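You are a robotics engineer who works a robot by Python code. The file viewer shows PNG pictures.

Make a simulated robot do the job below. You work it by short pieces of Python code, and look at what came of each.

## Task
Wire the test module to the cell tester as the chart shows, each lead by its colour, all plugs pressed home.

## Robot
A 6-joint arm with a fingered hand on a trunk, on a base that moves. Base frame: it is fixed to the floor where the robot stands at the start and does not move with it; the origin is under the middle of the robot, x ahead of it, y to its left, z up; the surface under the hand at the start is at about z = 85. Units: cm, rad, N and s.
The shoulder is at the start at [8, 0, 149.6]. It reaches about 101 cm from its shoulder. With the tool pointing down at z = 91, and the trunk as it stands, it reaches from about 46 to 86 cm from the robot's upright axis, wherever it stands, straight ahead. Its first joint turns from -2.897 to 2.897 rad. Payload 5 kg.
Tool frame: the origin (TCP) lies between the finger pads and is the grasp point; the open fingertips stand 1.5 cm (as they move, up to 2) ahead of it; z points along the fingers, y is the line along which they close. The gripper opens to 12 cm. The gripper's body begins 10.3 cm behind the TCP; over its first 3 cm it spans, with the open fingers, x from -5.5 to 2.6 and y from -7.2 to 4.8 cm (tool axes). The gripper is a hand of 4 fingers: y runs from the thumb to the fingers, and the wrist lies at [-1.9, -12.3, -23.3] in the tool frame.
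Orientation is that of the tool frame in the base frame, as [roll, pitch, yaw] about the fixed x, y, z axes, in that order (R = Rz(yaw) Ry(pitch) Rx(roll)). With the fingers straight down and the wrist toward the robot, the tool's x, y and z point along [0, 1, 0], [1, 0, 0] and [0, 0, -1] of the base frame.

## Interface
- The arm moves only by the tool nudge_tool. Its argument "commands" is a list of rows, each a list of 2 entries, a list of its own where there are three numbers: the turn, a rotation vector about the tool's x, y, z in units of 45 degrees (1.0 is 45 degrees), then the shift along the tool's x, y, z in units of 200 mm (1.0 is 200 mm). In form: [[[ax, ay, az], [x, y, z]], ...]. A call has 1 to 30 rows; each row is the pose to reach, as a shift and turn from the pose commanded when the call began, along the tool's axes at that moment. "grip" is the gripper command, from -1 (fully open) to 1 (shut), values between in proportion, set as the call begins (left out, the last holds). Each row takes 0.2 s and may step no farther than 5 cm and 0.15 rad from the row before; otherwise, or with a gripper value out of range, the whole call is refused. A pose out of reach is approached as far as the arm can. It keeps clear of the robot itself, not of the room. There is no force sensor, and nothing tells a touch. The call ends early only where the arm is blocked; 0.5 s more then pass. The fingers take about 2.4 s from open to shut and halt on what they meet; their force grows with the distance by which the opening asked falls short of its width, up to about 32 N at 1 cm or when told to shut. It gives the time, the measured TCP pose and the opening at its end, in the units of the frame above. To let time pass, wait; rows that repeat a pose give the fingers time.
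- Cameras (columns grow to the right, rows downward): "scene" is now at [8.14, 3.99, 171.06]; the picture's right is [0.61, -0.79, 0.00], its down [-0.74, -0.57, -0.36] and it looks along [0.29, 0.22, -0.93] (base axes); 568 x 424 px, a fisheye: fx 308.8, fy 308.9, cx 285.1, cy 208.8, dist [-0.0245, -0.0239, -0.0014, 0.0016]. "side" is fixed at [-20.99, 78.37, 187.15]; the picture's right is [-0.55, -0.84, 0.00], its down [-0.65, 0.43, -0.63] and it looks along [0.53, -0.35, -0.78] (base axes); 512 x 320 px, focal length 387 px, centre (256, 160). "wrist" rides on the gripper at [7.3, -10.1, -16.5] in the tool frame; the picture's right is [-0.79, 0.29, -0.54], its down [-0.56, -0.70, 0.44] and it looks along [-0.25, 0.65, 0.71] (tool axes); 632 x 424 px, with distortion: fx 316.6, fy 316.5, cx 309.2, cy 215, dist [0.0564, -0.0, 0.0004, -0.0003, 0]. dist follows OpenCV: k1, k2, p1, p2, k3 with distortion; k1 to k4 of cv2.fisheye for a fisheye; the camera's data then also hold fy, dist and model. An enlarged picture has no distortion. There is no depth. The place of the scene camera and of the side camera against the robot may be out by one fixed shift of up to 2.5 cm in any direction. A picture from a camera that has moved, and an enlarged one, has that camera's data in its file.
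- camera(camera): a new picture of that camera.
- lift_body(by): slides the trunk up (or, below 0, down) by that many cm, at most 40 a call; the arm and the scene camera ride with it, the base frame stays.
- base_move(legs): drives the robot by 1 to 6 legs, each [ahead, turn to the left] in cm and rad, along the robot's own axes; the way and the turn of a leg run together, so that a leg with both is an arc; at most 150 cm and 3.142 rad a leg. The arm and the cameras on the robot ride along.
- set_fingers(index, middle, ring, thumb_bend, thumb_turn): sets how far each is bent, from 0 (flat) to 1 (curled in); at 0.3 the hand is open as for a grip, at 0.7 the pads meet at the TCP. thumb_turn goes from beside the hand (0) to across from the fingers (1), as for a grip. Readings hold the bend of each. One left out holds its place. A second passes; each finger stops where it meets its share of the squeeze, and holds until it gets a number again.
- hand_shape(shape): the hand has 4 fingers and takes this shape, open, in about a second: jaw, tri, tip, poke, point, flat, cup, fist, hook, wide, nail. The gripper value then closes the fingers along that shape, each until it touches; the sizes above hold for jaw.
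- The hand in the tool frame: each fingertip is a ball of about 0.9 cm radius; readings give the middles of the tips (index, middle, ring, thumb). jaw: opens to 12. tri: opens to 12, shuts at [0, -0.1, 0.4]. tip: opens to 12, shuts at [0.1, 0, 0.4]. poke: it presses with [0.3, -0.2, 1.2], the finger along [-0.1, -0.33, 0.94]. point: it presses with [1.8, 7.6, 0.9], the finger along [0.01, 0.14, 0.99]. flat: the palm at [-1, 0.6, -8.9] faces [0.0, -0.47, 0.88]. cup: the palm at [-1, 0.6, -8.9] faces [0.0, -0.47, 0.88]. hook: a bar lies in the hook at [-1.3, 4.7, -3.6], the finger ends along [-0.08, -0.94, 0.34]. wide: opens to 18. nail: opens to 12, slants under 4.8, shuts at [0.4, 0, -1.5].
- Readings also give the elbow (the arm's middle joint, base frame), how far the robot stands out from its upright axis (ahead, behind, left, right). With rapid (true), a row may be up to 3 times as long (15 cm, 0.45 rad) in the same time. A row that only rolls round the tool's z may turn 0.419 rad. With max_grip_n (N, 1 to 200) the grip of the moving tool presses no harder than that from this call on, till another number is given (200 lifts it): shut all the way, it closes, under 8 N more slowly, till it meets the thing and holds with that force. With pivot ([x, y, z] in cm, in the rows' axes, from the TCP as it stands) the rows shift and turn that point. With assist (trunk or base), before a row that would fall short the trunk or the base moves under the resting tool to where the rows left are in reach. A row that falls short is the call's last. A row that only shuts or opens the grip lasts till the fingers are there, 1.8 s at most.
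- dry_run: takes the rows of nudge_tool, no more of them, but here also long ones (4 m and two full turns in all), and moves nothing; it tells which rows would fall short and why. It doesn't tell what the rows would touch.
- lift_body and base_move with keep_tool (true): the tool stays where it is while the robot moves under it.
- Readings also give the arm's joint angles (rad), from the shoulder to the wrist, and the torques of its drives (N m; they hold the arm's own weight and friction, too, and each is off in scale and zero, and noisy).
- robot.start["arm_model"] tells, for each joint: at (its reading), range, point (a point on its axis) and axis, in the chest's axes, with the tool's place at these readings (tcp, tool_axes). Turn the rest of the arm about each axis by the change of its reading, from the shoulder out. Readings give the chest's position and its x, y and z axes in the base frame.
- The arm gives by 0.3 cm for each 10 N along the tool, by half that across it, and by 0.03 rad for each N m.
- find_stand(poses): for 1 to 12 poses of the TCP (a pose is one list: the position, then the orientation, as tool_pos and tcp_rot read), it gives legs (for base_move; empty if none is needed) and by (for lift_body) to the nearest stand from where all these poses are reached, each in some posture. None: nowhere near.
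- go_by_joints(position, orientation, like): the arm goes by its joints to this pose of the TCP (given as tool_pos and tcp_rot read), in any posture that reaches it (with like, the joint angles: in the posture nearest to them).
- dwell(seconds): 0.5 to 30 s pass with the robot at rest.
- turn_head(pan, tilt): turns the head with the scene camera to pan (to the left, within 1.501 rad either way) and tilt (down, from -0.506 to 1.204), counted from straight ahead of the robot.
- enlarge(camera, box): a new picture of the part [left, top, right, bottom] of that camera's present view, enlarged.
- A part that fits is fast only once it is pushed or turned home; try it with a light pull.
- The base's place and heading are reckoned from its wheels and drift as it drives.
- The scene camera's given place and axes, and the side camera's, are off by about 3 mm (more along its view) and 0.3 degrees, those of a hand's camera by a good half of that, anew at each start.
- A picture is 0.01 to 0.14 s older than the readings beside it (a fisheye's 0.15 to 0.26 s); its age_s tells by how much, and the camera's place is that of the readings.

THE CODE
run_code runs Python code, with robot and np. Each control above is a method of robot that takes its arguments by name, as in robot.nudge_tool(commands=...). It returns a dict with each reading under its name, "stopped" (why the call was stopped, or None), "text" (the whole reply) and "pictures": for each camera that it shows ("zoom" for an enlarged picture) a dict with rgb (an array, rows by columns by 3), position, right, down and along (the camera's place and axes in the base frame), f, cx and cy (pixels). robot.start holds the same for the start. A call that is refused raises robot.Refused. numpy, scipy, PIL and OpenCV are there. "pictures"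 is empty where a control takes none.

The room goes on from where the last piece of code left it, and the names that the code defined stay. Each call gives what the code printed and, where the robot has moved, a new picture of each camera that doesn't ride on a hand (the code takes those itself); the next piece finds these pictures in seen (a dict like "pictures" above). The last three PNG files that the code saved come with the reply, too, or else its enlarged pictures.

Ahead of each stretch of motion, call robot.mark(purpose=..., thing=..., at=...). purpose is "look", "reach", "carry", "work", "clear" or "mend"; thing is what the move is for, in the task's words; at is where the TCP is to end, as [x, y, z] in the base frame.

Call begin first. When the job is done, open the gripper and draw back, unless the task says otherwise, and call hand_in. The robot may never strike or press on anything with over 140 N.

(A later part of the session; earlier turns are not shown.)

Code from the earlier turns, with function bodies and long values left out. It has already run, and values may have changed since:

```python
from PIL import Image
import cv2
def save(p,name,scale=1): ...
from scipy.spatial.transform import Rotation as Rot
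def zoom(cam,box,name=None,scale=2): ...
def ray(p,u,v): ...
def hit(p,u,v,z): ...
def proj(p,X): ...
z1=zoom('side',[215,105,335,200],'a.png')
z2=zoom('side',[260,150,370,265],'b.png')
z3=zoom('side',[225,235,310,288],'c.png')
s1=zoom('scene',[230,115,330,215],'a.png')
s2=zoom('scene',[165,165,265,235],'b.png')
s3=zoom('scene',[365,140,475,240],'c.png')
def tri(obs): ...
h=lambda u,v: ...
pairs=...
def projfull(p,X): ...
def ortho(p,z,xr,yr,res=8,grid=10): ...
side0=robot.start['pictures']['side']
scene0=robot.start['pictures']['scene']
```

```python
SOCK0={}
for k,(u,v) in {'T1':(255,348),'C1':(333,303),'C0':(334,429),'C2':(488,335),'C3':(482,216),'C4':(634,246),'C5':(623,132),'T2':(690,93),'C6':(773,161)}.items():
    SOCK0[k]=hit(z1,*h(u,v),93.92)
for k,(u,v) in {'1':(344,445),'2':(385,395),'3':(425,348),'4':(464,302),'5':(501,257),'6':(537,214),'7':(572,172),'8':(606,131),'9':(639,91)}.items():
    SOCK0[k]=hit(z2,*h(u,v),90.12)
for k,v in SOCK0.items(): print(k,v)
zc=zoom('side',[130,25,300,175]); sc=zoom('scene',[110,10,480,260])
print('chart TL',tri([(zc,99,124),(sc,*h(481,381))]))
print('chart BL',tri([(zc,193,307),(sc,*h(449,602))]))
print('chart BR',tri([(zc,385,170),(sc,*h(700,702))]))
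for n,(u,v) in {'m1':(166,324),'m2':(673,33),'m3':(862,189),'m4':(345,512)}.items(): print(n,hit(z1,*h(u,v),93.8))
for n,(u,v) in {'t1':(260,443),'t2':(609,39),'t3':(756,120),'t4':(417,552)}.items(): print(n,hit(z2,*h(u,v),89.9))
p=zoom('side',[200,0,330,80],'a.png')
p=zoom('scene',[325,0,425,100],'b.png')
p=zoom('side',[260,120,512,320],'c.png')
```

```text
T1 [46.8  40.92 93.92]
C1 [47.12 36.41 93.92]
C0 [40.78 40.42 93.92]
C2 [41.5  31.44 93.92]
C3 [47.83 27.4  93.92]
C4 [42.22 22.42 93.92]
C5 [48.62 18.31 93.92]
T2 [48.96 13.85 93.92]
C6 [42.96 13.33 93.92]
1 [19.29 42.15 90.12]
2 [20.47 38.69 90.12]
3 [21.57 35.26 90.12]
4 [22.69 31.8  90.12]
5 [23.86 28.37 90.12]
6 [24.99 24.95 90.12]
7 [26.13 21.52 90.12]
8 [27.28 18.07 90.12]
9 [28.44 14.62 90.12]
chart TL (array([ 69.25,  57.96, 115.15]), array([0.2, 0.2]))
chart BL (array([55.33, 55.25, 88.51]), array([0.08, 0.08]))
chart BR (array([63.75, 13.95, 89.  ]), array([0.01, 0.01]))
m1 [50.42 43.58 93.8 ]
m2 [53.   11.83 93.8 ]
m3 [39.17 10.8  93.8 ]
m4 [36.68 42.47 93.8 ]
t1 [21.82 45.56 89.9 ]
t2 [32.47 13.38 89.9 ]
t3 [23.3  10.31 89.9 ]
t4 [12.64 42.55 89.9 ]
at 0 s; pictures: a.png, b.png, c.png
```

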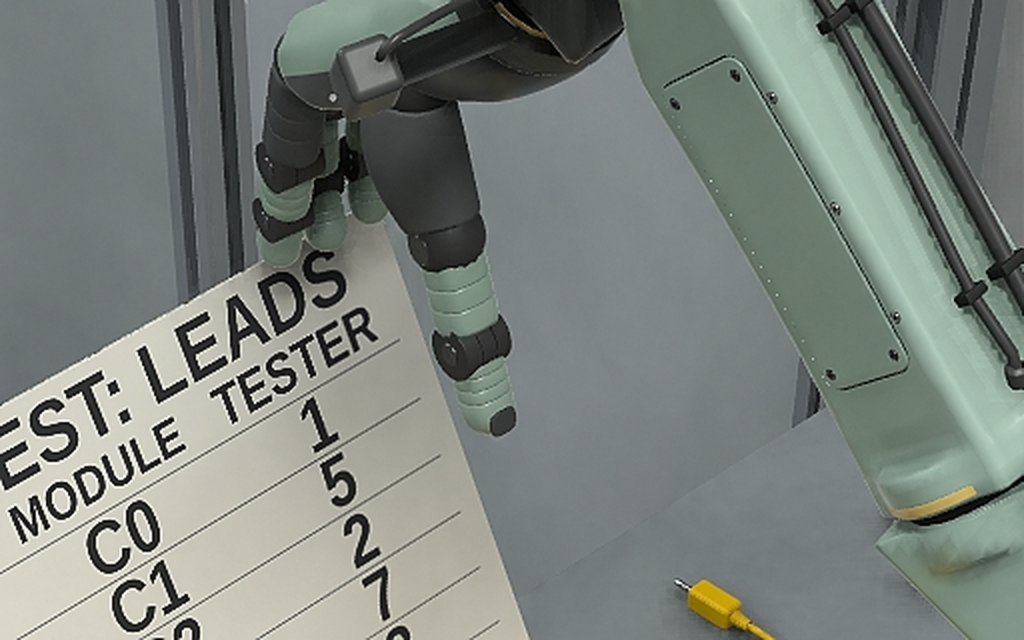

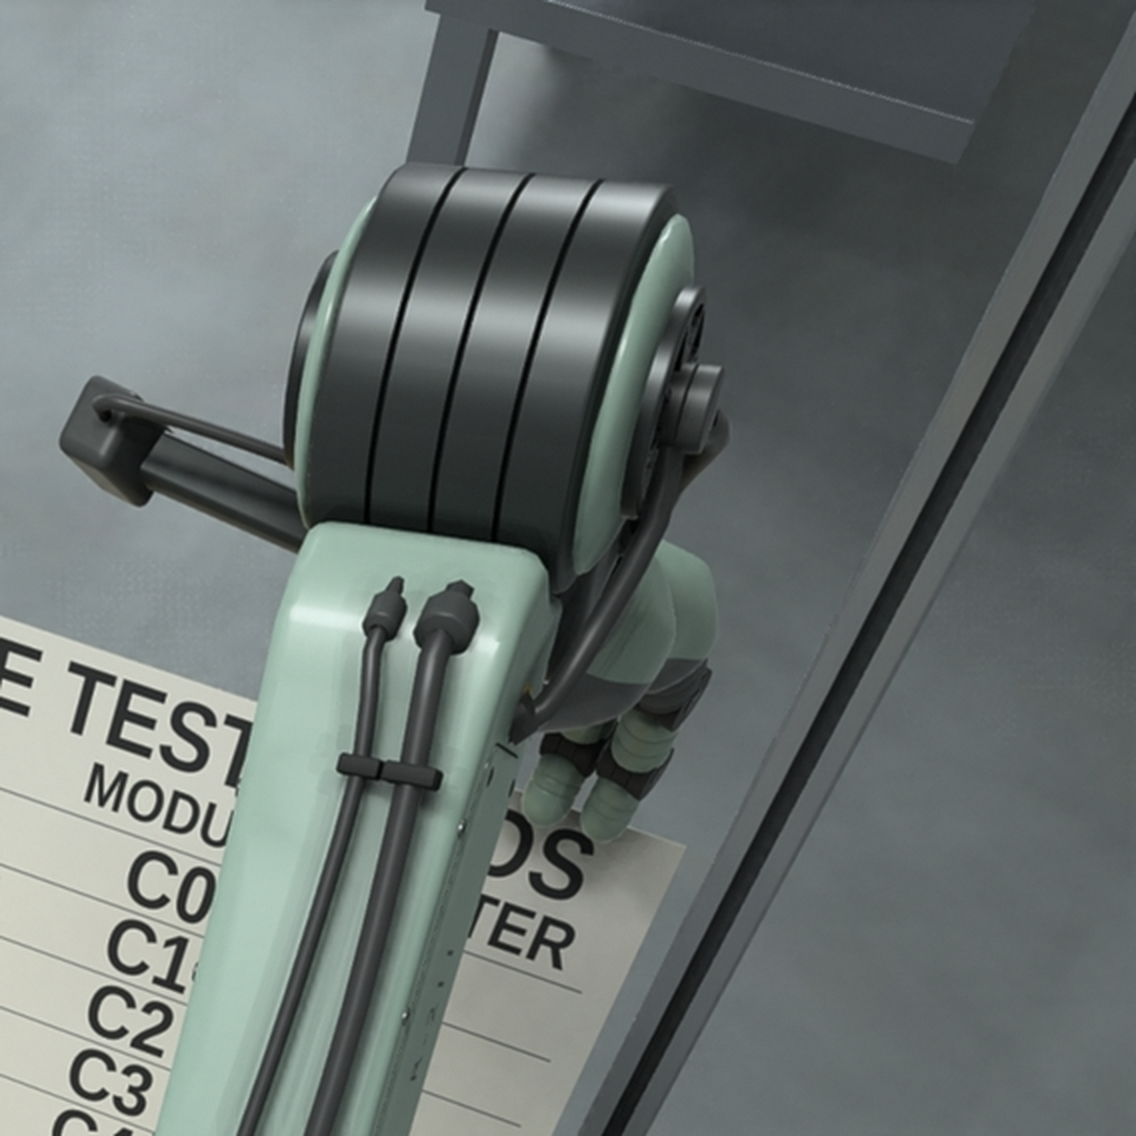

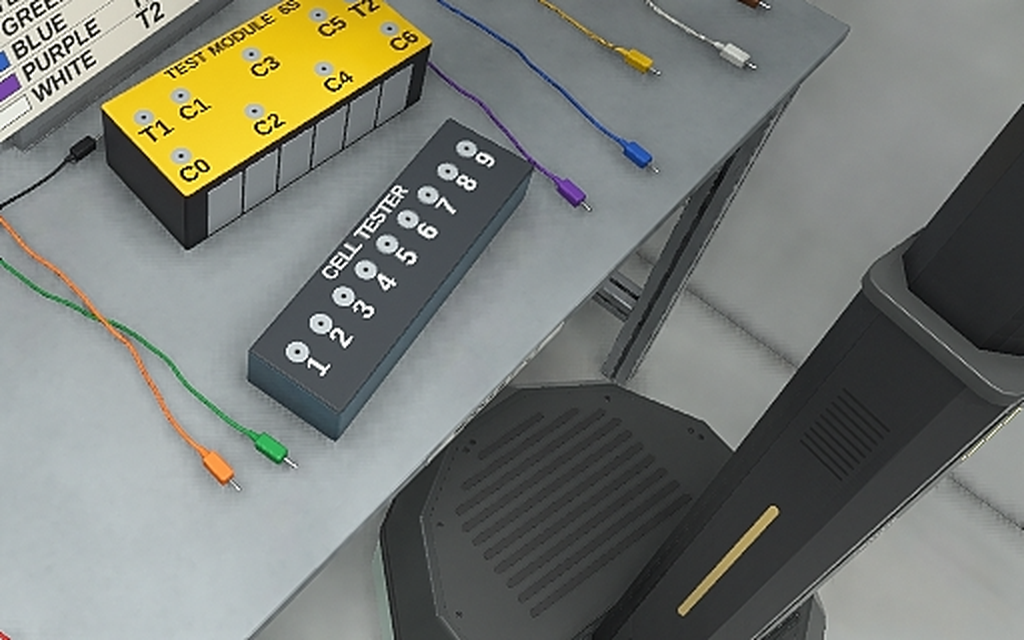

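```python
AM=robot.start['arm_model']
Q0=np.array(AM['at']); QR=np.array(AM['range']); JP=np.array(AM['point'],float); JA=np.array(AM['axis'],float)
IDX=[0,1,3,4,5,6]
for i in IDX: JA[i]/=np.linalg.norm(JA[i])
TCP0=np.array(AM['tcp']); RT0=np.array(AM['tool_axes'],float).T
u_,s_,v_=np.linalg.svd(RT0); RT0=u_@v_
def rodr(a,t):
    K=np.array([[0,-a[2],a[1]],[a[2],0,-a[0]],[-a[1],a[0],0]]); return np.eye(3)+np.sin(t)*K+(1-np.cos(t))*K@K
def fk(q):
    R=np.eye(3);t=np.zeros(3);pts=[];axs=[]
    for i in IDX:
        pts.append(R@JP[i]+t);axs.append(R@JA[i])
        Ri=rodr(JA[i],q[i]-Q0[i]); t=t+R@(JP[i]-Ri@JP[i]); R=R@Ri
    return R@TCP0+t,R@RT0,np.array(pts),np.array(axs)
WR=RT0.T@(JP[5]-TCP0); print('wrist in tool',WR,'j7 axis in tool',RT0.T@JA[6])
SH=JP[1]
def _planar(P): 
    d=P-SH; return np.array([np.hypot(d[0],d[1]),d[2]])
E0=_planar(JP[3]);W0=_planar(JP[5]);L1=np.linalg.norm(E0);L2=np.linalg.norm(W0-E0)
A1_0=np.arctan2(E0[1],E0[0]);A2_0=np.arctan2(*(W0-E0)[::-1]);AZ0=np.arctan2(JP[5][1]-SH[1],JP[5][0]-SH[0])
def wrap(a): return (a+np.pi)%(2*np.pi)-np.pi
def ik(p,R):
    # p,R in chest axes; returns two wrist branches (elbow below)
    W=p+R@WR; d=W-SH; r=np.hypot(d[0],d[1]); D=np.hypot(r,d[2])
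    if D>L1+L2-0.05 or D<abs(L1-L2)+1: return []
    a=np.arctan2(d[2],r); a1=a-np.arccos((L1*L1+D*D-L2*L2)/(2*L1*D)); a2=a+np.arccos((L2*L2+D*D-L1*L1)/(2*L2*D))
    q=Q0.copy(); q[0]=wrap(Q0[0]-(np.arctan2(d[1],d[0])-AZ0)); q[1]=Q0[1]+a1-A1_0; q[3]=Q0[3]+(a2-a1)-(A2_0-A1_0)
    R3=rodr(JA[0],q[0]-Q0[0])@rodr(JA[1],q[1]-Q0[1])@rodr(JA[3],q[3]-Q0[3])
    # zero-wrist frame
    Rz=rodr(JA[4],-Q0[4])@rodr(JA[5],-Q0[5])@rodr(JA[6],-Q0[6])
    a5=JA[4];a6=rodr(JA[4],-Q0[4])@JA[5]; a6=a6-a5*(a5@a6);a6/=np.linalg.norm(a6)
    B=np.stack([a5,a6,np.cross(a5,a6)],1)
    M=B.T@(R3.T@R@(Rz@RT0).T)@B
    e=Rot.from_matrix(M).as_euler('XYX'); out=[]
    for s in (0,1):
        qq=q.copy(); qq[4:]=e if s==0 else [wrap(e[0]+np.pi),-e[1],wrap(e[2]+np.pi)]; out.append(qq)
    return out
for t in range(3):
    q=Q0+np.random.randn(7)*0.4;q[2]=0;p,R,_,_=fk(q);print(q,ik(p,R))
def margin(q): return min(min(q[i]-QR[i,0],QR[i,1]-q[i]) for i in IDX)
def Rpose(r): return Rot.from_euler('xyz',r).as_matrix()
sd=zoom('side',[200,0,330,80]); sn=zoom('scene',[325,0,425,100])
P=np.array(robot.start['tool_pos']);R=Rpose(robot.start['tcp_rot']);F=np.array(robot.start['fingertips'])@R.T+P
print('middle',tri([(sd,*h(324,228)),(sn,*h(549,797))]),F[1]);print('ring',tri([(sd,*h(368,201)),(sn,*h(608,812))]),F[2])
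print(proj(sd,F)*2)
p=zoom('side',[260,120,512,320]);print('leg foot',hit(p,*h(620,378),0),'table corner',hit(p,*h(850,28),84.2), hit(p,*h(245,640),84.2))
```

```text
wrist in tool [ -1.94 -12.3  -23.3 ] j7 axis in tool [0.  0.6 0.8]
[-0.32  0.27  0.    2.4  -0.03 -1.96  0.07] [array([-0.32,  0.27,  0.  ,  2.4 ,  3.11,  1.96, -3.07]), array([-0.32,  0.27,  0.  ,  2.4 , -0.03, -1.96,  0.07])]
[ 0.2   0.65  0.    1.23 -0.61 -1.99  0.34] [array([ 0.2 ,  0.65,  0.  ,  1.23,  2.53,  1.99, -2.8 ]), array([ 0.2 ,  0.65,  0.  ,  1.23, -0.61, -1.99,  0.34])]
[ 0.04  0.77  0.    2.41 -0.52 -1.85  0.79] [array([ 0.04,  0.77,  0.  ,  2.41,  2.62,  1.85, -2.35]), array([ 0.04,  0.77,  0.  ,  2.41, -0.52, -1.85,  0.79])]
middle (array([ 74.28,  21.31, 117.25]), array([0.1, 0.1])) [ 74.83  20.56 117.89]
ring (array([ 74.32,  19.16, 117.73]), array([0.09, 0.09])) [ 74.78  18.4  118.37]
[[286.76 221.68]
 [332.66 203.72]
 [377.83 177.58]
 [494.19 377.57]]
leg foot [ 23.07 -33.71   0.  ] table corner [ 20.7  -37.58  84.2 ] [ 3.05 58.72 84.2 ]
at 0 s; pictures: 019_zoom.png, 020_zoom.png, 021_zoom.png
```

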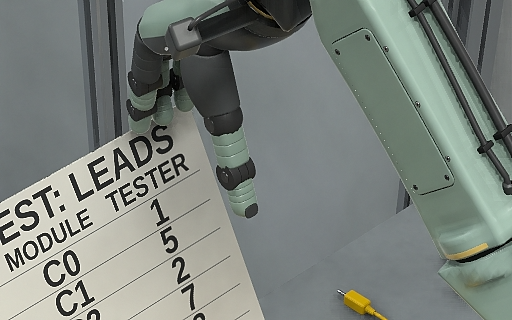

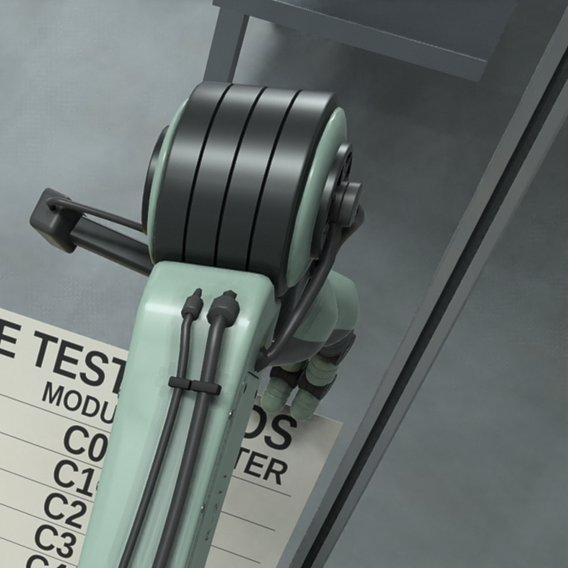

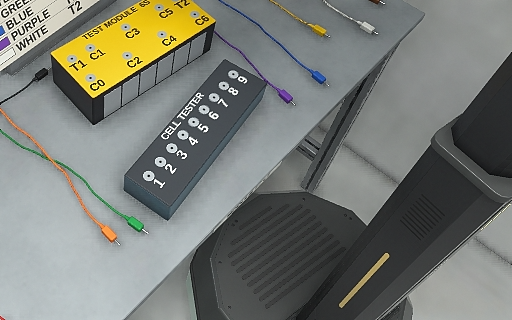

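```python
SHIFT=np.array([0.5,-0.75,0.65]); ZT=84.9
SOCK={k:v+SHIFT for k,v in SOCK0.items()}
D=np.radians
def Rtilt(az,t):
    # fingers point toward azimuth az, tilted t from straight down; x is forward-up
    p=np.array([np.cos(az),np.sin(az),0]);Z=np.array([0,0,1.])
    z=-np.cos(t)*Z+np.sin(t)*p;x=np.cos(t)*p+np.sin(t)*Z
    return np.stack([x,np.cross(z,x),z],1)
def Rins(d,t):  # pin down, fingers point toward azimuth d; t = tilt used at the pick
    return Rtilt(d+np.pi,t-np.pi/2)
def best(p,R,sh):
    ch=np.array(sh)-np.array([8,0,0]); s=ik(np.array(p)-ch,R)
    if not s: return -9,None
    m=[min(margin(q),(q[3]-0.3)) for q in s]; i=int(np.argmax(m)); return m[i],s[i]
t=D(35)
picks={'pu_n':(22,5,180),'pu_f':(70,6.5,0),'wh_f':(73.5,-15,5),'wh_n':(27,-21.5,-130),'br_n':(31.5,-32,-165),'br_f':(77,-17,15),'br_t':(42,-5,-95),'bl_f':(70,-1.7,0),'bl_n':(21.5,-4,-175),'ye_f':(78.5,-4.5,8),'ye_n':(31,-14,-165),
'or_n':(16.8,52,188),'or_t':(45,58,30),'gr_n':(15.5,47,198),'gr_f':(62,62.3,20),'re_n':(10.5,73,200),'re_f':(55.5,91,25),'re_t':(48,68,70),'bk_l':(45.5,92,100),'bk_t':(45,65,100)}
for sh in [(8,0,150),(-7,0,150),(-7,0,140),(-7,20,150),(-7,20,138),(0,25,135),(-17,10,140),(-15,45,150),(-15,45,140),(-20,35,140)]:
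    print(sh)
    print('  ',' '.join(f"{k}:{best((x,y,86),Rtilt(D(a),t),sh)[0]:.1f}" for k,(x,y,a) in picks.items()))
    for d in (0,-30,-60):
        print('   d',d,' '.join(f"{k}:{best(SOCK[k]+[0,0,2],Rins(D(d),t),sh)[0]:.1f}" for k in ['T1','T2','C0','C6','1','5','9']))
```

```text
(8, 0, 150)
   pu_n:-0.2 pu_f:0.6 wh_f:0.8 wh_n:-0.3 br_n:-0.1 br_f:0.7 br_t:-0.2 bl_f:0.8 bl_n:-0.3 ye_f:0.6 ye_n:-0.3 or_n:0.7 or_t:-9.0 gr_n:0.5 gr_f:-9.0 re_n:-9.0 re_f:-9.0 re_t:-9.0 bk_l:-9.0 bk_t:0.5
   d 0 T1:0.7 T2:0.5 C0:0.7 C6:0.4 1:0.7 5:0.5 9:0.3
   d -30 T1:0.9 T2:0.5 C0:0.8 C6:0.4 1:0.4 5:0.4 9:0.5
   d -60 T1:0.5 T2:0.7 C0:0.4 C6:0.6 1:0.1 5:0.1 9:0.2
(-7, 0, 150)
   pu_n:-0.1 pu_f:-9.0 wh_f:-9.0 wh_n:-0.1 br_n:-9.0 br_f:-9.0 br_t:-9.0 bl_f:-9.0 bl_n:-0.2 ye_f:-9.0 ye_n:-9.0 or_n:0.2 or_t:-9.0 gr_n:0.4 gr_f:-9.0 re_n:-9.0 re_f:-9.0 re_t:-9.0 bk_l:-9.0 bk_t:-9.0
   d 0 T1:1.1 T2:0.8 C0:0.9 C6:0.7 1:0.7 5:0.6 9:0.5
   d -30 T1:1.0 T2:0.8 C0:1.1 C6:0.6 1:0.7 5:0.7 9:0.5
   d -60 T1:0.5 T2:1.0 C0:0.6 C6:0.8 1:0.3 5:0.4 9:0.7
(-7, 0, 140)
   pu_n:-0.3 pu_f:0.2 wh_f:0.2 wh_n:-0.4 br_n:-9.0 br_f:-9.0 br_t:-0.2 bl_f:0.4 bl_n:-0.4 ye_f:-9.0 ye_n:-0.4 or_n:0.4 or_t:-9.0 gr_n:0.3 gr_f:-9.0 re_n:-9.0 re_f:-9.0 re_t:-9.0 bk_l:-9.0 bk_t:0.3
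   d 0 T1:0.8 T2:0.6 C0:0.7 C6:0.4 1:0.5 5:0.3 9:0.2
   d -30 T1:1.0 T2:0.5 C0:0.8 C6:0.4 1:0.6 5:0.4 9:0.2
   d -60 T1:0.6 T2:0.7 C0:0.5 C6:0.6 1:0.2 5:0.3 9:0.4
(-7, 20, 150)
   pu_n:-0.2 pu_f:-9.0 wh_f:-9.0 wh_n:-9.0 br_n:-9.0 br_f:-9.0 br_t:-9.0 bl_f:-9.0 bl_n:-0.1 ye_f:-9.0 ye_n:-9.0 or_n:0.3 or_t:0.6 gr_n:0.1 gr_f:-9.0 re_n:0.1 re_f:-9.0 re_t:0.6 bk_l:-9.0 bk_t:0.7
   d 0 T1:0.8 T2:0.7 C0:0.6 C6:0.6 1:0.5 5:0.5 9:0.4
   d -30 T1:0.8 T2:0.8 C0:0.7 C6:0.6 1:0.6 5:0.4 9:0.5
   d -60 T1:0.9 T2:0.8 C0:0.8 C6:0.6 1:0.3 5:0.6 9:0.5
(-7, 20, 138)
   pu_n:-0.5 pu_f:0.6 wh_f:-9.0 wh_n:-0.1 br_n:-9.0 br_f:-9.0 br_t:-0.1 bl_f:0.5 bl_n:-0.5 ye_f:-9.0 ye_n:-9.0 or_n:0.0 or_t:0.5 gr_n:-0.1 gr_f:-9.0 re_n:0.3 re_f:-9.0 re_t:1.0 bk_l:-9.0 bk_t:1.1
   d 0 T1:0.5 T2:0.5 C0:0.4 C6:0.4 1:0.1 5:0.1 9:0.3
   d -30 T1:0.5 T2:0.5 C0:0.4 C6:0.3 1:0.2 5:0.1 9:0.2
   d -60 T1:0.6 T2:0.5 C0:0.6 C6:0.3 1:0.2 5:0.2 9:0.2
(0, 25, 135)
   pu_n:-0.7 pu_f:0.8 wh_f:0.5 wh_n:-0.2 br_n:-9.0 br_f:-9.0 br_t:-0.2 bl_f:0.9 bl_n:-0.7 ye_f:0.5 ye_n:-0.2 or_n:-0.1 or_t:0.4 gr_n:-0.2 gr_f:0.5 re_n:0.2 re_f:-9.0 re_t:0.8 bk_l:0.7 bk_t:0.8
   d 0 T1:0.3 T2:0.3 C0:0.1 C6:0.2 1:-0.1 5:0.0 9:-0.0
   d -30 T1:0.2 T2:0.3 C0:0.1 C6:0.2 1:0.1 5:-0.1 9:0.0
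   d -60 T1:0.5 T2:0.3 C0:0.3 C6:0.1 1:-0.0 5:0.0 9:-0.0
(-17, 10, 140)
   pu_n:-0.3 pu_f:-9.0 wh_f:-9.0 wh_n:-9.0 br_n:-9.0 br_f:-9.0 br_t:-9.0 bl_f:-9.0 bl_n:-0.3 ye_f:-9.0 ye_n:-9.0 or_n:0.3 or_t:-9.0 gr_n:0.1 gr_f:-9.0 re_n:-9.0 re_f:-9.0 re_t:-9.0 bk_l:-9.0 bk_t:0.2
   d 0 T1:0.9 T2:0.8 C0:0.7 C6:0.7 1:0.4 5:0.3 9:0.4
   d -30 T1:1.0 T2:0.8 C0:0.8 C6:0.6 1:0.5 5:0.4 9:0.3
   d -60 T1:0.8 T2:0.9 C0:0.7 C6:0.7 1:0.4 5:0.6 9:0.4
(-15, 45, 150)
   pu_n:-9.0 pu_f:-9.0 wh_f:-9.0 wh_n:-9.0 br_n:-9.0 br_f:-9.0 br_t:-9.0 bl_f:-9.0 bl_n:-9.0 ye_f:-9.0 ye_n:-9.0 or_n:-0.1 or_t:1.0 gr_n:-0.2 gr_f:-9.0 re_n:0.1 re_f:-9.0 re_t:0.9 bk_l:-0.0 bk_t:0.8
   d 0 T1:0.7 T2:0.1 C0:0.7 C6:0.5 1:0.5 5:0.3 9:0.3
   d -30 T1:0.9 T2:0.7 C0:0.7 C6:0.7 1:0.5 5:0.7 9:0.7
   d -60 T1:1.0 T2:1.1 C0:0.8 C6:1.0 1:0.5 5:0.6 9:0.8
(-15, 45, 140)
   pu_n:-9.0 pu_f:-9.0 wh_f:-9.0 wh_n:-9.0 br_n:-9.0 br_f:-9.0 br_t:-9.0 bl_f:-9.0 bl_n:-9.0 ye_f:-9.0 ye_n:-9.0 or_n:-0.3 or_t:0.8 gr_n:-0.4 gr_f:0.4 re_n:-0.1 re_f:-9.0 re_t:1.1 bk_l:0.7 bk_t:0.9
   d 0 T1:0.6 T2:0.5 C0:0.5 C6:0.3 1:0.3 5:0.2 9:0.1
   d -30 T1:0.7 T2:0.8 C0:0.5 C6:0.7 1:0.2 5:0.4 9:0.6
   d -60 T1:0.7 T2:1.0 C0:0.5 C6:0.8 1:0.2 5:0.3 9:0.5
(-20, 35, 140)
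   pu_n:-9.0 pu_f:-9.0 wh_f:-9.0 wh_n:-9.0 br_n:-9.0 br_f:-9.0 br_t:-9.0 bl_f:-9.0 bl_n:-9.0 ye_f:-9.0 ye_n:-9.0 or_n:-0.1 or_t:0.8 gr_n:-0.3 gr_f:-9.0 re_n:0.1 re_f:-9.0 re_t:0.9 bk_l:-9.0 bk_t:0.8
   d 0 T1:0.8 T2:0.6 C0:0.7 C6:0.5 1:0.3 5:0.4 9:0.3
   d -30 T1:0.8 T2:1.0 C0:0.6 C6:0.9 1:0.2 5:0.3 9:0.6
   d -60 T1:1.0 T2:1.0 C0:0.8 C6:0.8 1:0.4 5:0.3 9:0.5
at 0 s; pictures: none, as the robot has not moved
```

```python
def bestH(p,R,sxy,hs=(156,150,144,138,132)):
    ms=[best(p,R,(sxy[0],sxy[1],H))[0] for H in hs]; i=int(np.argmax(ms)); return ms[i],hs[i]
for t in (D(30),D(40)):
  print('t',np.degrees(t))
  for sxy in [(8,0),(0,0),(8,-10),(0,-10),(0,-20),(8,-20),(-8,-20),(0,-30),(-5,15),(-5,30)]:
    print(sxy,' '.join("%s:%.1f@%d"%(k,*bestH((x,y,86),Rtilt(D(a),t),sxy)) for k,(x,y,a) in picks.items()))
    print('      ',' '.join("%s:%.1f@%d"%(k,*bestH(SOCK[k]+[0,0,2],Rins(D(-30),t),sxy)) for k in ['T1','T2','C0','C6','1','5','9']))
```

```text
t 29.999999999999996
(8, 0) pu_n:0.0@156 pu_f:0.7@150 wh_f:0.9@144 wh_n:-0.1@156 br_n:-0.1@150 br_f:0.9@138 br_t:-0.0@156 bl_f:0.8@150 bl_n:-0.1@156 ye_f:0.8@144 ye_n:-0.1@156 or_n:0.7@150 or_t:0.4@138 gr_n:0.7@156 gr_f:-9.0@156 re_n:0.3@132 re_f:-9.0@156 re_t:0.7@132 bk_l:-9.0@156 bk_t:0.9@138
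       T1:1.0@156 T2:0.7@156 C0:0.9@156 C6:0.6@156 1:0.4@156 5:0.5@156 9:0.6@156
(0, 0) pu_n:0.1@156 pu_f:0.6@138 wh_f:0.8@138 wh_n:-0.0@156 br_n:-0.2@144 br_f:0.8@132 br_t:-0.1@150 bl_f:0.7@144 bl_n:-0.1@156 ye_f:0.7@132 ye_n:0.0@156 or_n:0.7@150 or_t:0.4@132 gr_n:0.5@150 gr_f:-9.0@156 re_n:-9.0@156 re_f:-9.0@156 re_t:0.4@132 bk_l:-9.0@156 bk_t:0.9@132
       T1:1.1@150 T2:0.8@156 C0:1.0@156 C6:0.7@156 1:0.6@156 5:0.7@156 9:0.6@156
(8, -10) pu_n:0.2@156 pu_f:0.5@144 wh_f:0.8@144 wh_n:-0.2@156 br_n:-0.0@156 br_f:0.9@144 br_t:-0.0@156 bl_f:0.7@150 bl_n:0.0@156 ye_f:0.7@144 ye_n:-0.1@156 or_n:0.7@144 or_t:-9.0@156 gr_n:0.6@144 gr_f:-9.0@156 re_n:-9.0@156 re_f:-9.0@156 re_t:-9.0@156 bk_l:-9.0@156 bk_t:0.6@132
       T1:0.9@150 T2:0.8@156 C0:0.8@156 C6:0.8@156 1:0.5@156 5:0.5@156 9:0.6@156
(0, -10) pu_n:0.2@156 pu_f:0.5@138 wh_f:0.8@138 wh_n:-0.1@156 br_n:-0.1@150 br_f:0.8@132 br_t:-0.1@150 bl_f:0.6@138 bl_n:0.0@156 ye_f:0.6@132 ye_n:0.0@156 or_n:0.6@138 or_t:-9.0@156 gr_n:0.6@144 gr_f:-9.0@156 re_n:-9.0@156 re_f:-9.0@156 re_t:-9.0@156 bk_l:-9.0@156 bk_t:0.2@132
       T1:1.0@144 T2:1.0@156 C0:0.9@150 C6:0.8@156 1:0.6@150 5:0.7@156 9:0.8@156
(0, -20) pu_n:0.4@156 pu_f:0.3@132 wh_f:0.7@138 wh_n:-0.1@156 br_n:0.0@156 br_f:0.7@132 br_t:-0.2@144 bl_f:0.5@138 bl_n:0.2@156 ye_f:0.3@132 ye_n:0.1@156 or_n:0.2@132 or_t:-9.0@156 gr_n:0.4@132 gr_f:-9.0@156 re_n:-9.0@156 re_f:-9.0@156 re_t:-9.0@156 bk_l:-9.0@156 bk_t:-9.0@156
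       T1:0.8@132 T2:1.1@156 C0:0.8@138 C6:1.0@156 1:0.5@144 5:0.7@156 9:0.8@156
(8, -20) pu_n:0.5@156 pu_f:0.4@138 wh_f:0.7@144 wh_n:-0.2@156 br_n:-0.1@156 br_f:0.9@144 br_t:0.1@156 bl_f:0.5@144 bl_n:0.2@156 ye_f:0.6@138 ye_n:-0.0@156 or_n:0.5@132 or_t:-9.0@156 gr_n:0.5@132 gr_f:-9.0@156 re_n:-9.0@156 re_f:-9.0@156 re_t:-9.0@156 bk_l:-9.0@156 bk_t:-9.0@156
       T1:0.8@138 T2:1.0@156 C0:0.7@144 C6:0.9@156 1:0.5@144 5:0.6@156 9:0.6@156
(-8, -20) pu_n:0.4@156 pu_f:-9.0@156 wh_f:0.2@132 wh_n:0.1@156 br_n:0.0@150 br_f:0.1@132 br_t:-0.3@132 bl_f:-9.0@156 bl_n:0.2@156 ye_f:-9.0@156 ye_n:0.0@156 or_n:-9.0@156 or_t:-9.0@156 gr_n:-9.0@156 gr_f:-9.0@156 re_n:-9.0@156 re_f:-9.0@156 re_t:-9.0@156 bk_l:-9.0@156 bk_t:-9.0@156
       T1:0.6@132 T2:1.1@150 C0:0.8@132 C6:1.1@156 1:0.6@138 5:0.8@150 9:1.0@156
(0, -30) pu_n:0.6@156 pu_f:-9.0@156 wh_f:0.5@132 wh_n:-0.1@156 br_n:0.0@156 br_f:0.7@132 br_t:-0.2@138 bl_f:0.1@132 bl_n:0.4@156 ye_f:-9.0@156 ye_n:0.2@156 or_n:-9.0@156 or_t:-9.0@156 gr_n:-9.0@156 gr_f:-9.0@156 re_n:-9.0@156 re_f:-9.0@156 re_t:-9.0@156 bk_l:-9.0@156 bk_t:-9.0@156
       T1:-9.0@156 T2:1.0@150 C0:0.2@132 C6:1.0@150 1:-0.0@132 5:0.6@144 9:0.8@156
(-5, 15) pu_n:-0.0@156 pu_f:0.7@138 wh_f:0.5@132 wh_n:-0.1@144 br_n:-9.0@156 br_f:0.0@132 br_t:-0.1@144 bl_f:0.7@132 bl_n:0.0@156 ye_f:0.2@132 ye_n:-0.0@144 or_n:0.5@156 or_t:0.6@144 gr_n:0.4@156 gr_f:-9.0@156 re_n:0.5@144 re_f:-9.0@156 re_t:0.9@138 bk_l:-9.0@156 bk_t:1.0@138
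       T1:1.1@156 T2:0.9@156 C0:0.9@156 C6:0.8@156 1:0.8@156 5:0.6@156 9:0.6@156
(-5, 30) pu_n:0.1@156 pu_f:0.8@132 wh_f:-9.0@156 wh_n:-9.0@156 br_n:-9.0@156 br_f:-9.0@156 br_t:-0.0@138 bl_f:0.7@132 bl_n:-0.2@144 ye_f:-9.0@156 ye_n:-9.0@156 or_n:0.3@156 or_t:0.7@150 gr_n:0.1@156 gr_f:0.5@132 re_n:0.6@156 re_f:-9.0@156 re_t:1.0@144 bk_l:0.8@132 bk_t:1.0@150
       T1:0.9@156 T2:0.8@150 C0:0.8@156 C6:0.8@156 1:0.5@156 5:0.5@156 9:0.8@156
t 40.0
(8, 0) pu_n:-0.0@156 pu_f:0.7@144 wh_f:1.0@144 wh_n:-0.1@156 br_n:-0.0@150 br_f:1.1@138 br_t:0.0@156 bl_f:0.8@144 bl_n:-0.2@156 ye_f:0.9@138 ye_n:-0.1@156 or_n:0.7@150 or_t:0.4@138 gr_n:0.5@150 gr_f:-9.0@156 re_n:-9.0@156 re_f:-9.0@156 re_t:0.8@132 bk_l:-9.0@156 bk_t:1.1@132
       T1:1.0@156 T2:0.6@156 C0:0.9@156 C6:0.5@156 1:0.5@156 5:0.6@156 9:0.5@156
(0, 0) pu_n:0.0@156 pu_f:0.7@138 wh_f:0.9@138 wh_n:0.0@156 br_n:-0.3@138 br_f:0.9@132 br_t:-0.0@150 bl_f:0.8@138 bl_n:-0.1@156 ye_f:0.8@132 ye_n:-0.2@150 or_n:0.5@144 or_t:0.5@132 gr_n:0.5@150 gr_f:-9.0@156 re_n:-9.0@156 re_f:-9.0@156 re_t:0.6@132 bk_l:-9.0@156 bk_t:0.9@132
       T1:1.1@156 T2:0.8@156 C0:1.1@156 C6:0.7@156 1:0.7@156 5:0.8@156 9:0.6@156
(8, -10) pu_n:0.1@156 pu_f:0.6@144 wh_f:0.9@144 wh_n:-0.2@156 br_n:0.1@156 br_f:1.0@138 br_t:0.1@156 bl_f:0.7@150 bl_n:-0.0@156 ye_f:0.8@138 ye_n:-0.1@156 or_n:0.6@138 or_t:-9.0@156 gr_n:0.6@144 gr_f:-9.0@156 re_n:-9.0@156 re_f:-9.0@156 re_t:-9.0@156 bk_l:-9.0@156 bk_t:0.7@132
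       T1:0.9@150 T2:0.7@156 C0:0.9@156 C6:0.7@156 1:0.6@156 5:0.6@156 9:0.7@156
(0, -10) pu_n:0.2@156 pu_f:0.6@138 wh_f:0.9@138 wh_n:-0.1@156 br_n:-0.3@144 br_f:1.0@132 br_t:-0.2@144 bl_f:0.7@138 bl_n:-0.0@156 ye_f:0.7@132 ye_n:0.1@156 or_n:0.5@138 or_t:-9.0@156 gr_n:0.4@138 gr_f:-9.0@156 re_n:-9.0@156 re_f:-9.0@156 re_t:-9.0@156 bk_l:-9.0@156 bk_t:0.4@132
       T1:0.9@144 T2:0.9@156 C0:0.9@150 C6:0.8@156 1:0.7@156 5:0.8@156 9:0.7@156
(0, -20) pu_n:0.3@156 pu_f:0.5@132 wh_f:0.8@138 wh_n:-0.1@156 br_n:-0.2@150 br_f:0.9@132 br_t:-0.4@138 bl_f:0.6@138 bl_n:0.1@156 ye_f:0.5@132 ye_n:0.1@156 or_n:-9.0@156 or_t:-9.0@156 gr_n:-9.0@156 gr_f:-9.0@156 re_n:-9.0@156 re_f:-9.0@156 re_t:-9.0@156 bk_l:-9.0@156 bk_t:-9.0@156
       T1:0.8@132 T2:1.1@156 C0:0.8@138 C6:0.9@156 1:0.6@144 5:0.8@156 9:0.9@156
(8, -20) pu_n:0.4@156 pu_f:0.4@138 wh_f:0.8@144 wh_n:-0.2@156 br_n:-0.1@156 br_f:0.9@144 br_t:-0.1@150 bl_f:0.6@144 bl_n:0.1@156 ye_f:0.7@138 ye_n:-0.0@156 or_n:0.3@132 or_t:-9.0@156 gr_n:0.4@132 gr_f:-9.0@156 re_n:-9.0@156 re_f:-9.0@156 re_t:-9.0@156 bk_l:-9.0@156 bk_t:-9.0@156
       T1:0.8@144 T2:0.9@156 C0:0.7@144 C6:0.8@156 1:0.5@144 5:0.6@156 9:0.7@156
(-8, -20) pu_n:0.4@156 pu_f:-9.0@156 wh_f:0.5@132 wh_n:-0.2@150 br_n:-0.1@144 br_f:0.4@132 br_t:-9.0@156 bl_f:0.1@132 bl_n:0.2@156 ye_f:-9.0@156 ye_n:0.0@150 or_n:-9.0@156 or_t:-9.0@156 gr_n:-9.0@156 gr_f:-9.0@156 re_n:-9.0@156 re_f:-9.0@156 re_t:-9.0@156 bk_l:-9.0@156 bk_t:-9.0@156
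       T1:0.6@132 T2:1.1@150 C0:0.8@132 C6:1.1@156 1:0.7@144 5:0.9@156 9:1.0@156
(0, -30) pu_n:0.5@156 pu_f:-9.0@156 wh_f:0.6@132 wh_n:-0.0@156 br_n:0.1@156 br_f:0.8@132 br_t:-0.3@132 bl_f:0.3@132 bl_n:0.3@156 ye_f:-9.0@156 ye_n:0.2@156 or_n:-9.0@156 or_t:-9.0@156 gr_n:-9.0@156 gr_f:-9.0@156 re_n:-9.0@156 re_f:-9.0@156 re_t:-9.0@156 bk_l:-9.0@156 bk_t:-9.0@156
       T1:-9.0@156 T2:1.1@150 C0:0.4@132 C6:1.1@156 1:0.4@132 5:0.7@150 9:0.9@156
(-5, 15) pu_n:0.0@156 pu_f:0.8@132 wh_f:0.6@132 wh_n:-0.1@144 br_n:-9.0@156 br_f:0.3@132 br_t:-0.0@144 bl_f:0.9@132 bl_n:-0.2@150 ye_f:0.4@132 ye_n:-0.1@138 or_n:0.5@156 or_t:0.6@144 gr_n:0.3@156 gr_f:-9.0@156 re_n:0.4@138 re_f:-9.0@156 re_t:1.0@132 bk_l:-9.0@156 bk_t:1.1@138
       T1:1.0@156 T2:0.8@156 C0:0.8@156 C6:0.7@156 1:0.8@156 5:0.6@156 9:0.6@156
(-5, 30) pu_n:-0.0@150 pu_f:0.9@132 wh_f:-9.0@156 wh_n:-9.0@156 br_n:-9.0@156 br_f:-9.0@156 br_t:0.0@138 bl_f:0.8@132 bl_n:-0.4@138 ye_f:-9.0@156 ye_n:-9.0@156 or_n:0.2@156 or_t:0.7@144 gr_n:0.1@156 gr_f:0.6@132 re_n:0.4@150 re_f:-9.0@156 re_t:1.1@144 bk_l:0.9@132 bk_t:1.1@144
       T1:0.8@156 T2:0.9@156 C0:0.7@156 C6:0.8@156 1:0.5@156 5:0.5@156 9:0.7@156
at 0 s; pictures: none, as the robot has not moved
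```

```python
def mp(name,poses,hs=(156,153,150,147,144,141,138,135,132)):
    print(name); ys=list(range(40,-31,-10)); print('     ',' '.join('%9d'%y for y in ys))
    for x in (8,2,-4,-10):
        row=[]
        for y in ys:
            r=[bestH(p,R,(x,y),hs) for p,R in poses]; m=min(r); row.append('%5.2f@%d'%m if m[0]>-5 else '    -    ')
        print('%4d '%x,' '.join(row))
for n,(x,y,a) in {'pu':(22,5,180),'wh':(25.5,-23.7,188),'br':(31.5,-32,195),'bl':(21.5,-4.2,185),'ye':(31,-14,195),'brt':(40,-5,-100)}.items():
    mp(n+' t20',[((x,y,86),Rtilt(D(a),D(20)))])
print(best((22,5,86),Rtilt(D(180),D(20)),(2,0,156)),best((25.5,-23.7,86),Rtilt(D(188),D(20)),(2,0,156)))
```

```text
pu t20
             40        30        20        10         0       -10       -20       -30
   8   0.03@156 -0.11@156 -0.13@156 -0.06@156  0.11@156  0.35@156  0.58@156  0.75@156
   2   0.15@156 -0.05@156 -0.08@156 -0.02@156  0.12@156  0.31@156  0.51@156  0.68@156
  -4   0.04@153  0.04@156 -0.02@156  0.02@156  0.14@156  0.30@156  0.48@156  0.64@156
 -10   0.07@147  0.20@156  0.07@156  0.09@156  0.18@156  0.32@156  0.47@156  0.64@156
wh t20
             40        30        20        10         0       -10       -20       -30
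   8      -     -0.13@132 -0.06@147  0.03@156 -0.10@156 -0.12@156 -0.06@156  0.09@156
   2      -         -     -0.03@144  0.12@156 -0.04@156 -0.07@156 -0.02@156  0.10@156
  -4      -         -     -0.07@138  0.05@150  0.08@156  0.00@156  0.03@156  0.13@156
 -10      -         -         -     -0.01@144  0.13@153  0.12@156  0.11@156  0.19@156
br t20
             40        30        20        10         0       -10       -20       -30
   8      -         -         -      0.01@147  0.10@156 -0.06@156 -0.09@156 -0.03@156
   2      -         -         -     -0.06@141  0.11@153  0.04@156 -0.02@156  0.01@156
  -4      -         -         -     -0.18@132  0.05@147  0.08@153  0.09@156  0.10@156
 -10      -         -         -         -     -0.06@138  0.04@147  0.17@153  0.26@156
bl t20
             40        30        20        10         0       -10       -20       -30
   8   0.05@150 -0.00@156 -0.12@156 -0.14@156 -0.07@156  0.10@156  0.33@156  0.55@156
   2   0.06@147  0.09@156 -0.08@156 -0.10@156 -0.04@156  0.10@156  0.29@156  0.48@156
  -4  -0.06@141  0.10@153  0.01@156 -0.04@156  0.00@156  0.12@156  0.28@156  0.45@156
 -10  -0.23@132 -0.01@147  0.16@156  0.04@156  0.06@156  0.16@156  0.29@156  0.45@156
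ye t20
             40        30        20        10         0       -10       -20       -30
   8      -     -0.07@144  0.16@156 -0.05@156 -0.10@156 -0.05@156  0.06@156  0.21@156
   2      -     -0.13@138  0.02@150  0.06@156 -0.03@156 -0.00@156  0.09@156  0.22@156
  -4      -         -     -0.04@144  0.11@153  0.09@156  0.08@156  0.14@156  0.26@156
 -10      -         -     -0.15@135  0.08@147  0.17@153  0.24@156  0.26@156  0.36@156
brt t20
             40        30        20        10         0       -10       -20       -30
   8   0.25@150  0.22@156  0.07@156 -0.03@156 -0.09@156 -0.08@156 -0.00@156  0.18@156
   2   0.17@144  0.18@153  0.10@156 -0.00@156  0.02@156  0.04@156  0.13@156  0.12@150
  -4   0.07@135  0.09@144  0.09@150  0.03@153  0.08@153  0.08@153 -0.03@147 -0.05@141
 -10      -      0.04@135  0.01@141 -0.01@144 -0.07@144  0.01@144 -0.12@138     -    
(np.float64(0.11676349618416926), array([ 0.24, -0.16,  0.  ,  1.61, -2.56,  1.89,  1.51])) (np.float64(-0.03654697505433502), array([ 0.78,  0.33,  0.  ,  1.01,  0.17, -2.04, -2.35]))
at 0 s; pictures: none, as the robot has not moved
```

```python
LAST=robot.start
CMD=[np.array(LAST['tool_pos'],float),Rpose(LAST['tcp_rot'])]
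def brief(r):
    print('t',r['t'],'stopped',r['stopped'],'pos',r['tool_pos'],'rot',r['tcp_rot'],'gap',r['finger_gap'],'q',r['joint angles'],'chest',r['chest position'],'base',r['robot x, y, heading'])
def meas(r=None):
    r=r or LAST; return np.array(r['tool_pos'],float),Rpose(r['tcp_rot'])
def _carry(r):
    global LAST
    p0,R0=meas(LAST);p1,R1=meas(r)
    CMD[0]=p1+R1@R0.T@(CMD[0]-p0);CMD[1]=R1@R0.T@CMD[1];LAST=r
def trunk(by,keep=False):
    r=robot.lift_body(by=by,**({'keep_tool':True} if keep else {}));_carry(r);brief(r);return r
def base(legs,keep=False):
    r=robot.base_move(legs=legs,**({'keep_tool':True} if keep else {}));_carry(r);brief(r);return r
robot.mark(purpose='reach',thing='purple lead, near plug',at=[22,5,86])
trunk(5.5)
r=base([[-13,0]])
r=robot.hand_shape(shape='tip');LAST=r;print(r['text'])
p=zoom('side',[170,0,330,100],'a.png')
r=robot.camera(camera='wrist'); save(r['pictures']['wrist'],'b.png',1.5)
```

```text
t 1.3 stopped None pos [68.12, 21.97, 123.77] rot [-3.141, -0.001, 1.57] gap 11.98 q [-0.398, 0.614, 0.0, 1.817, -0.243, -1.817, 0.264] chest [0.02, -0.07, 154.92] base [-0.06, 0.14, -0.003]
t 3.1 stopped None pos [54.45, 22.2, 123.86] rot [3.14, 0.001, 1.573] gap 11.98 q [-0.398, 0.614, 0.0, 1.817, -0.243, -1.817, 0.264] chest [-13.46, -0.21, 154.87] base [-13.6, -0.2, 0.005]
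t: 4.0
tool_pos: [54.73, 22.15, 123.76]
tcp_rot: [3.141, 0.001, 1.572]
finger_gap: 11.28
shape: tip
bend: [0.31, 0.9, 0.94, 0.3, 0.97]
fingertips: [[0.08, 6.81, 0.31], [-1.12, -0.33, -5.0], [-3.36, -0.82, -6.32], [-0.06, -6.91, 0.23]]
joint angles: [-0.398, 0.614, 0.0, 1.817, -0.243, -1.817, 0.264]
joint torques: [-0.47, 23.57, -0.41, 7.05, 0.09, 1.78, 0.23]
elbow: [19.28, 10.11, 123.77]
trunk travel left (down, up): [-82.8, 1.2]
robot x, y, heading: [-13.59, -0.2, 0.005]
stands out: [75.9, 29.6, 33.8, 33.8]
chest position: [-13.16, 0.01, 154.89]
chest axes: [[1.0, 0.003, -0.0003], [-0.003, 1.0, -0.0001], [0.0003, 0.0001, 1.0]]
head pan, tilt: [0.66, 1.201]
at 5 s; pictures: scene, side, a.png, b.png
```

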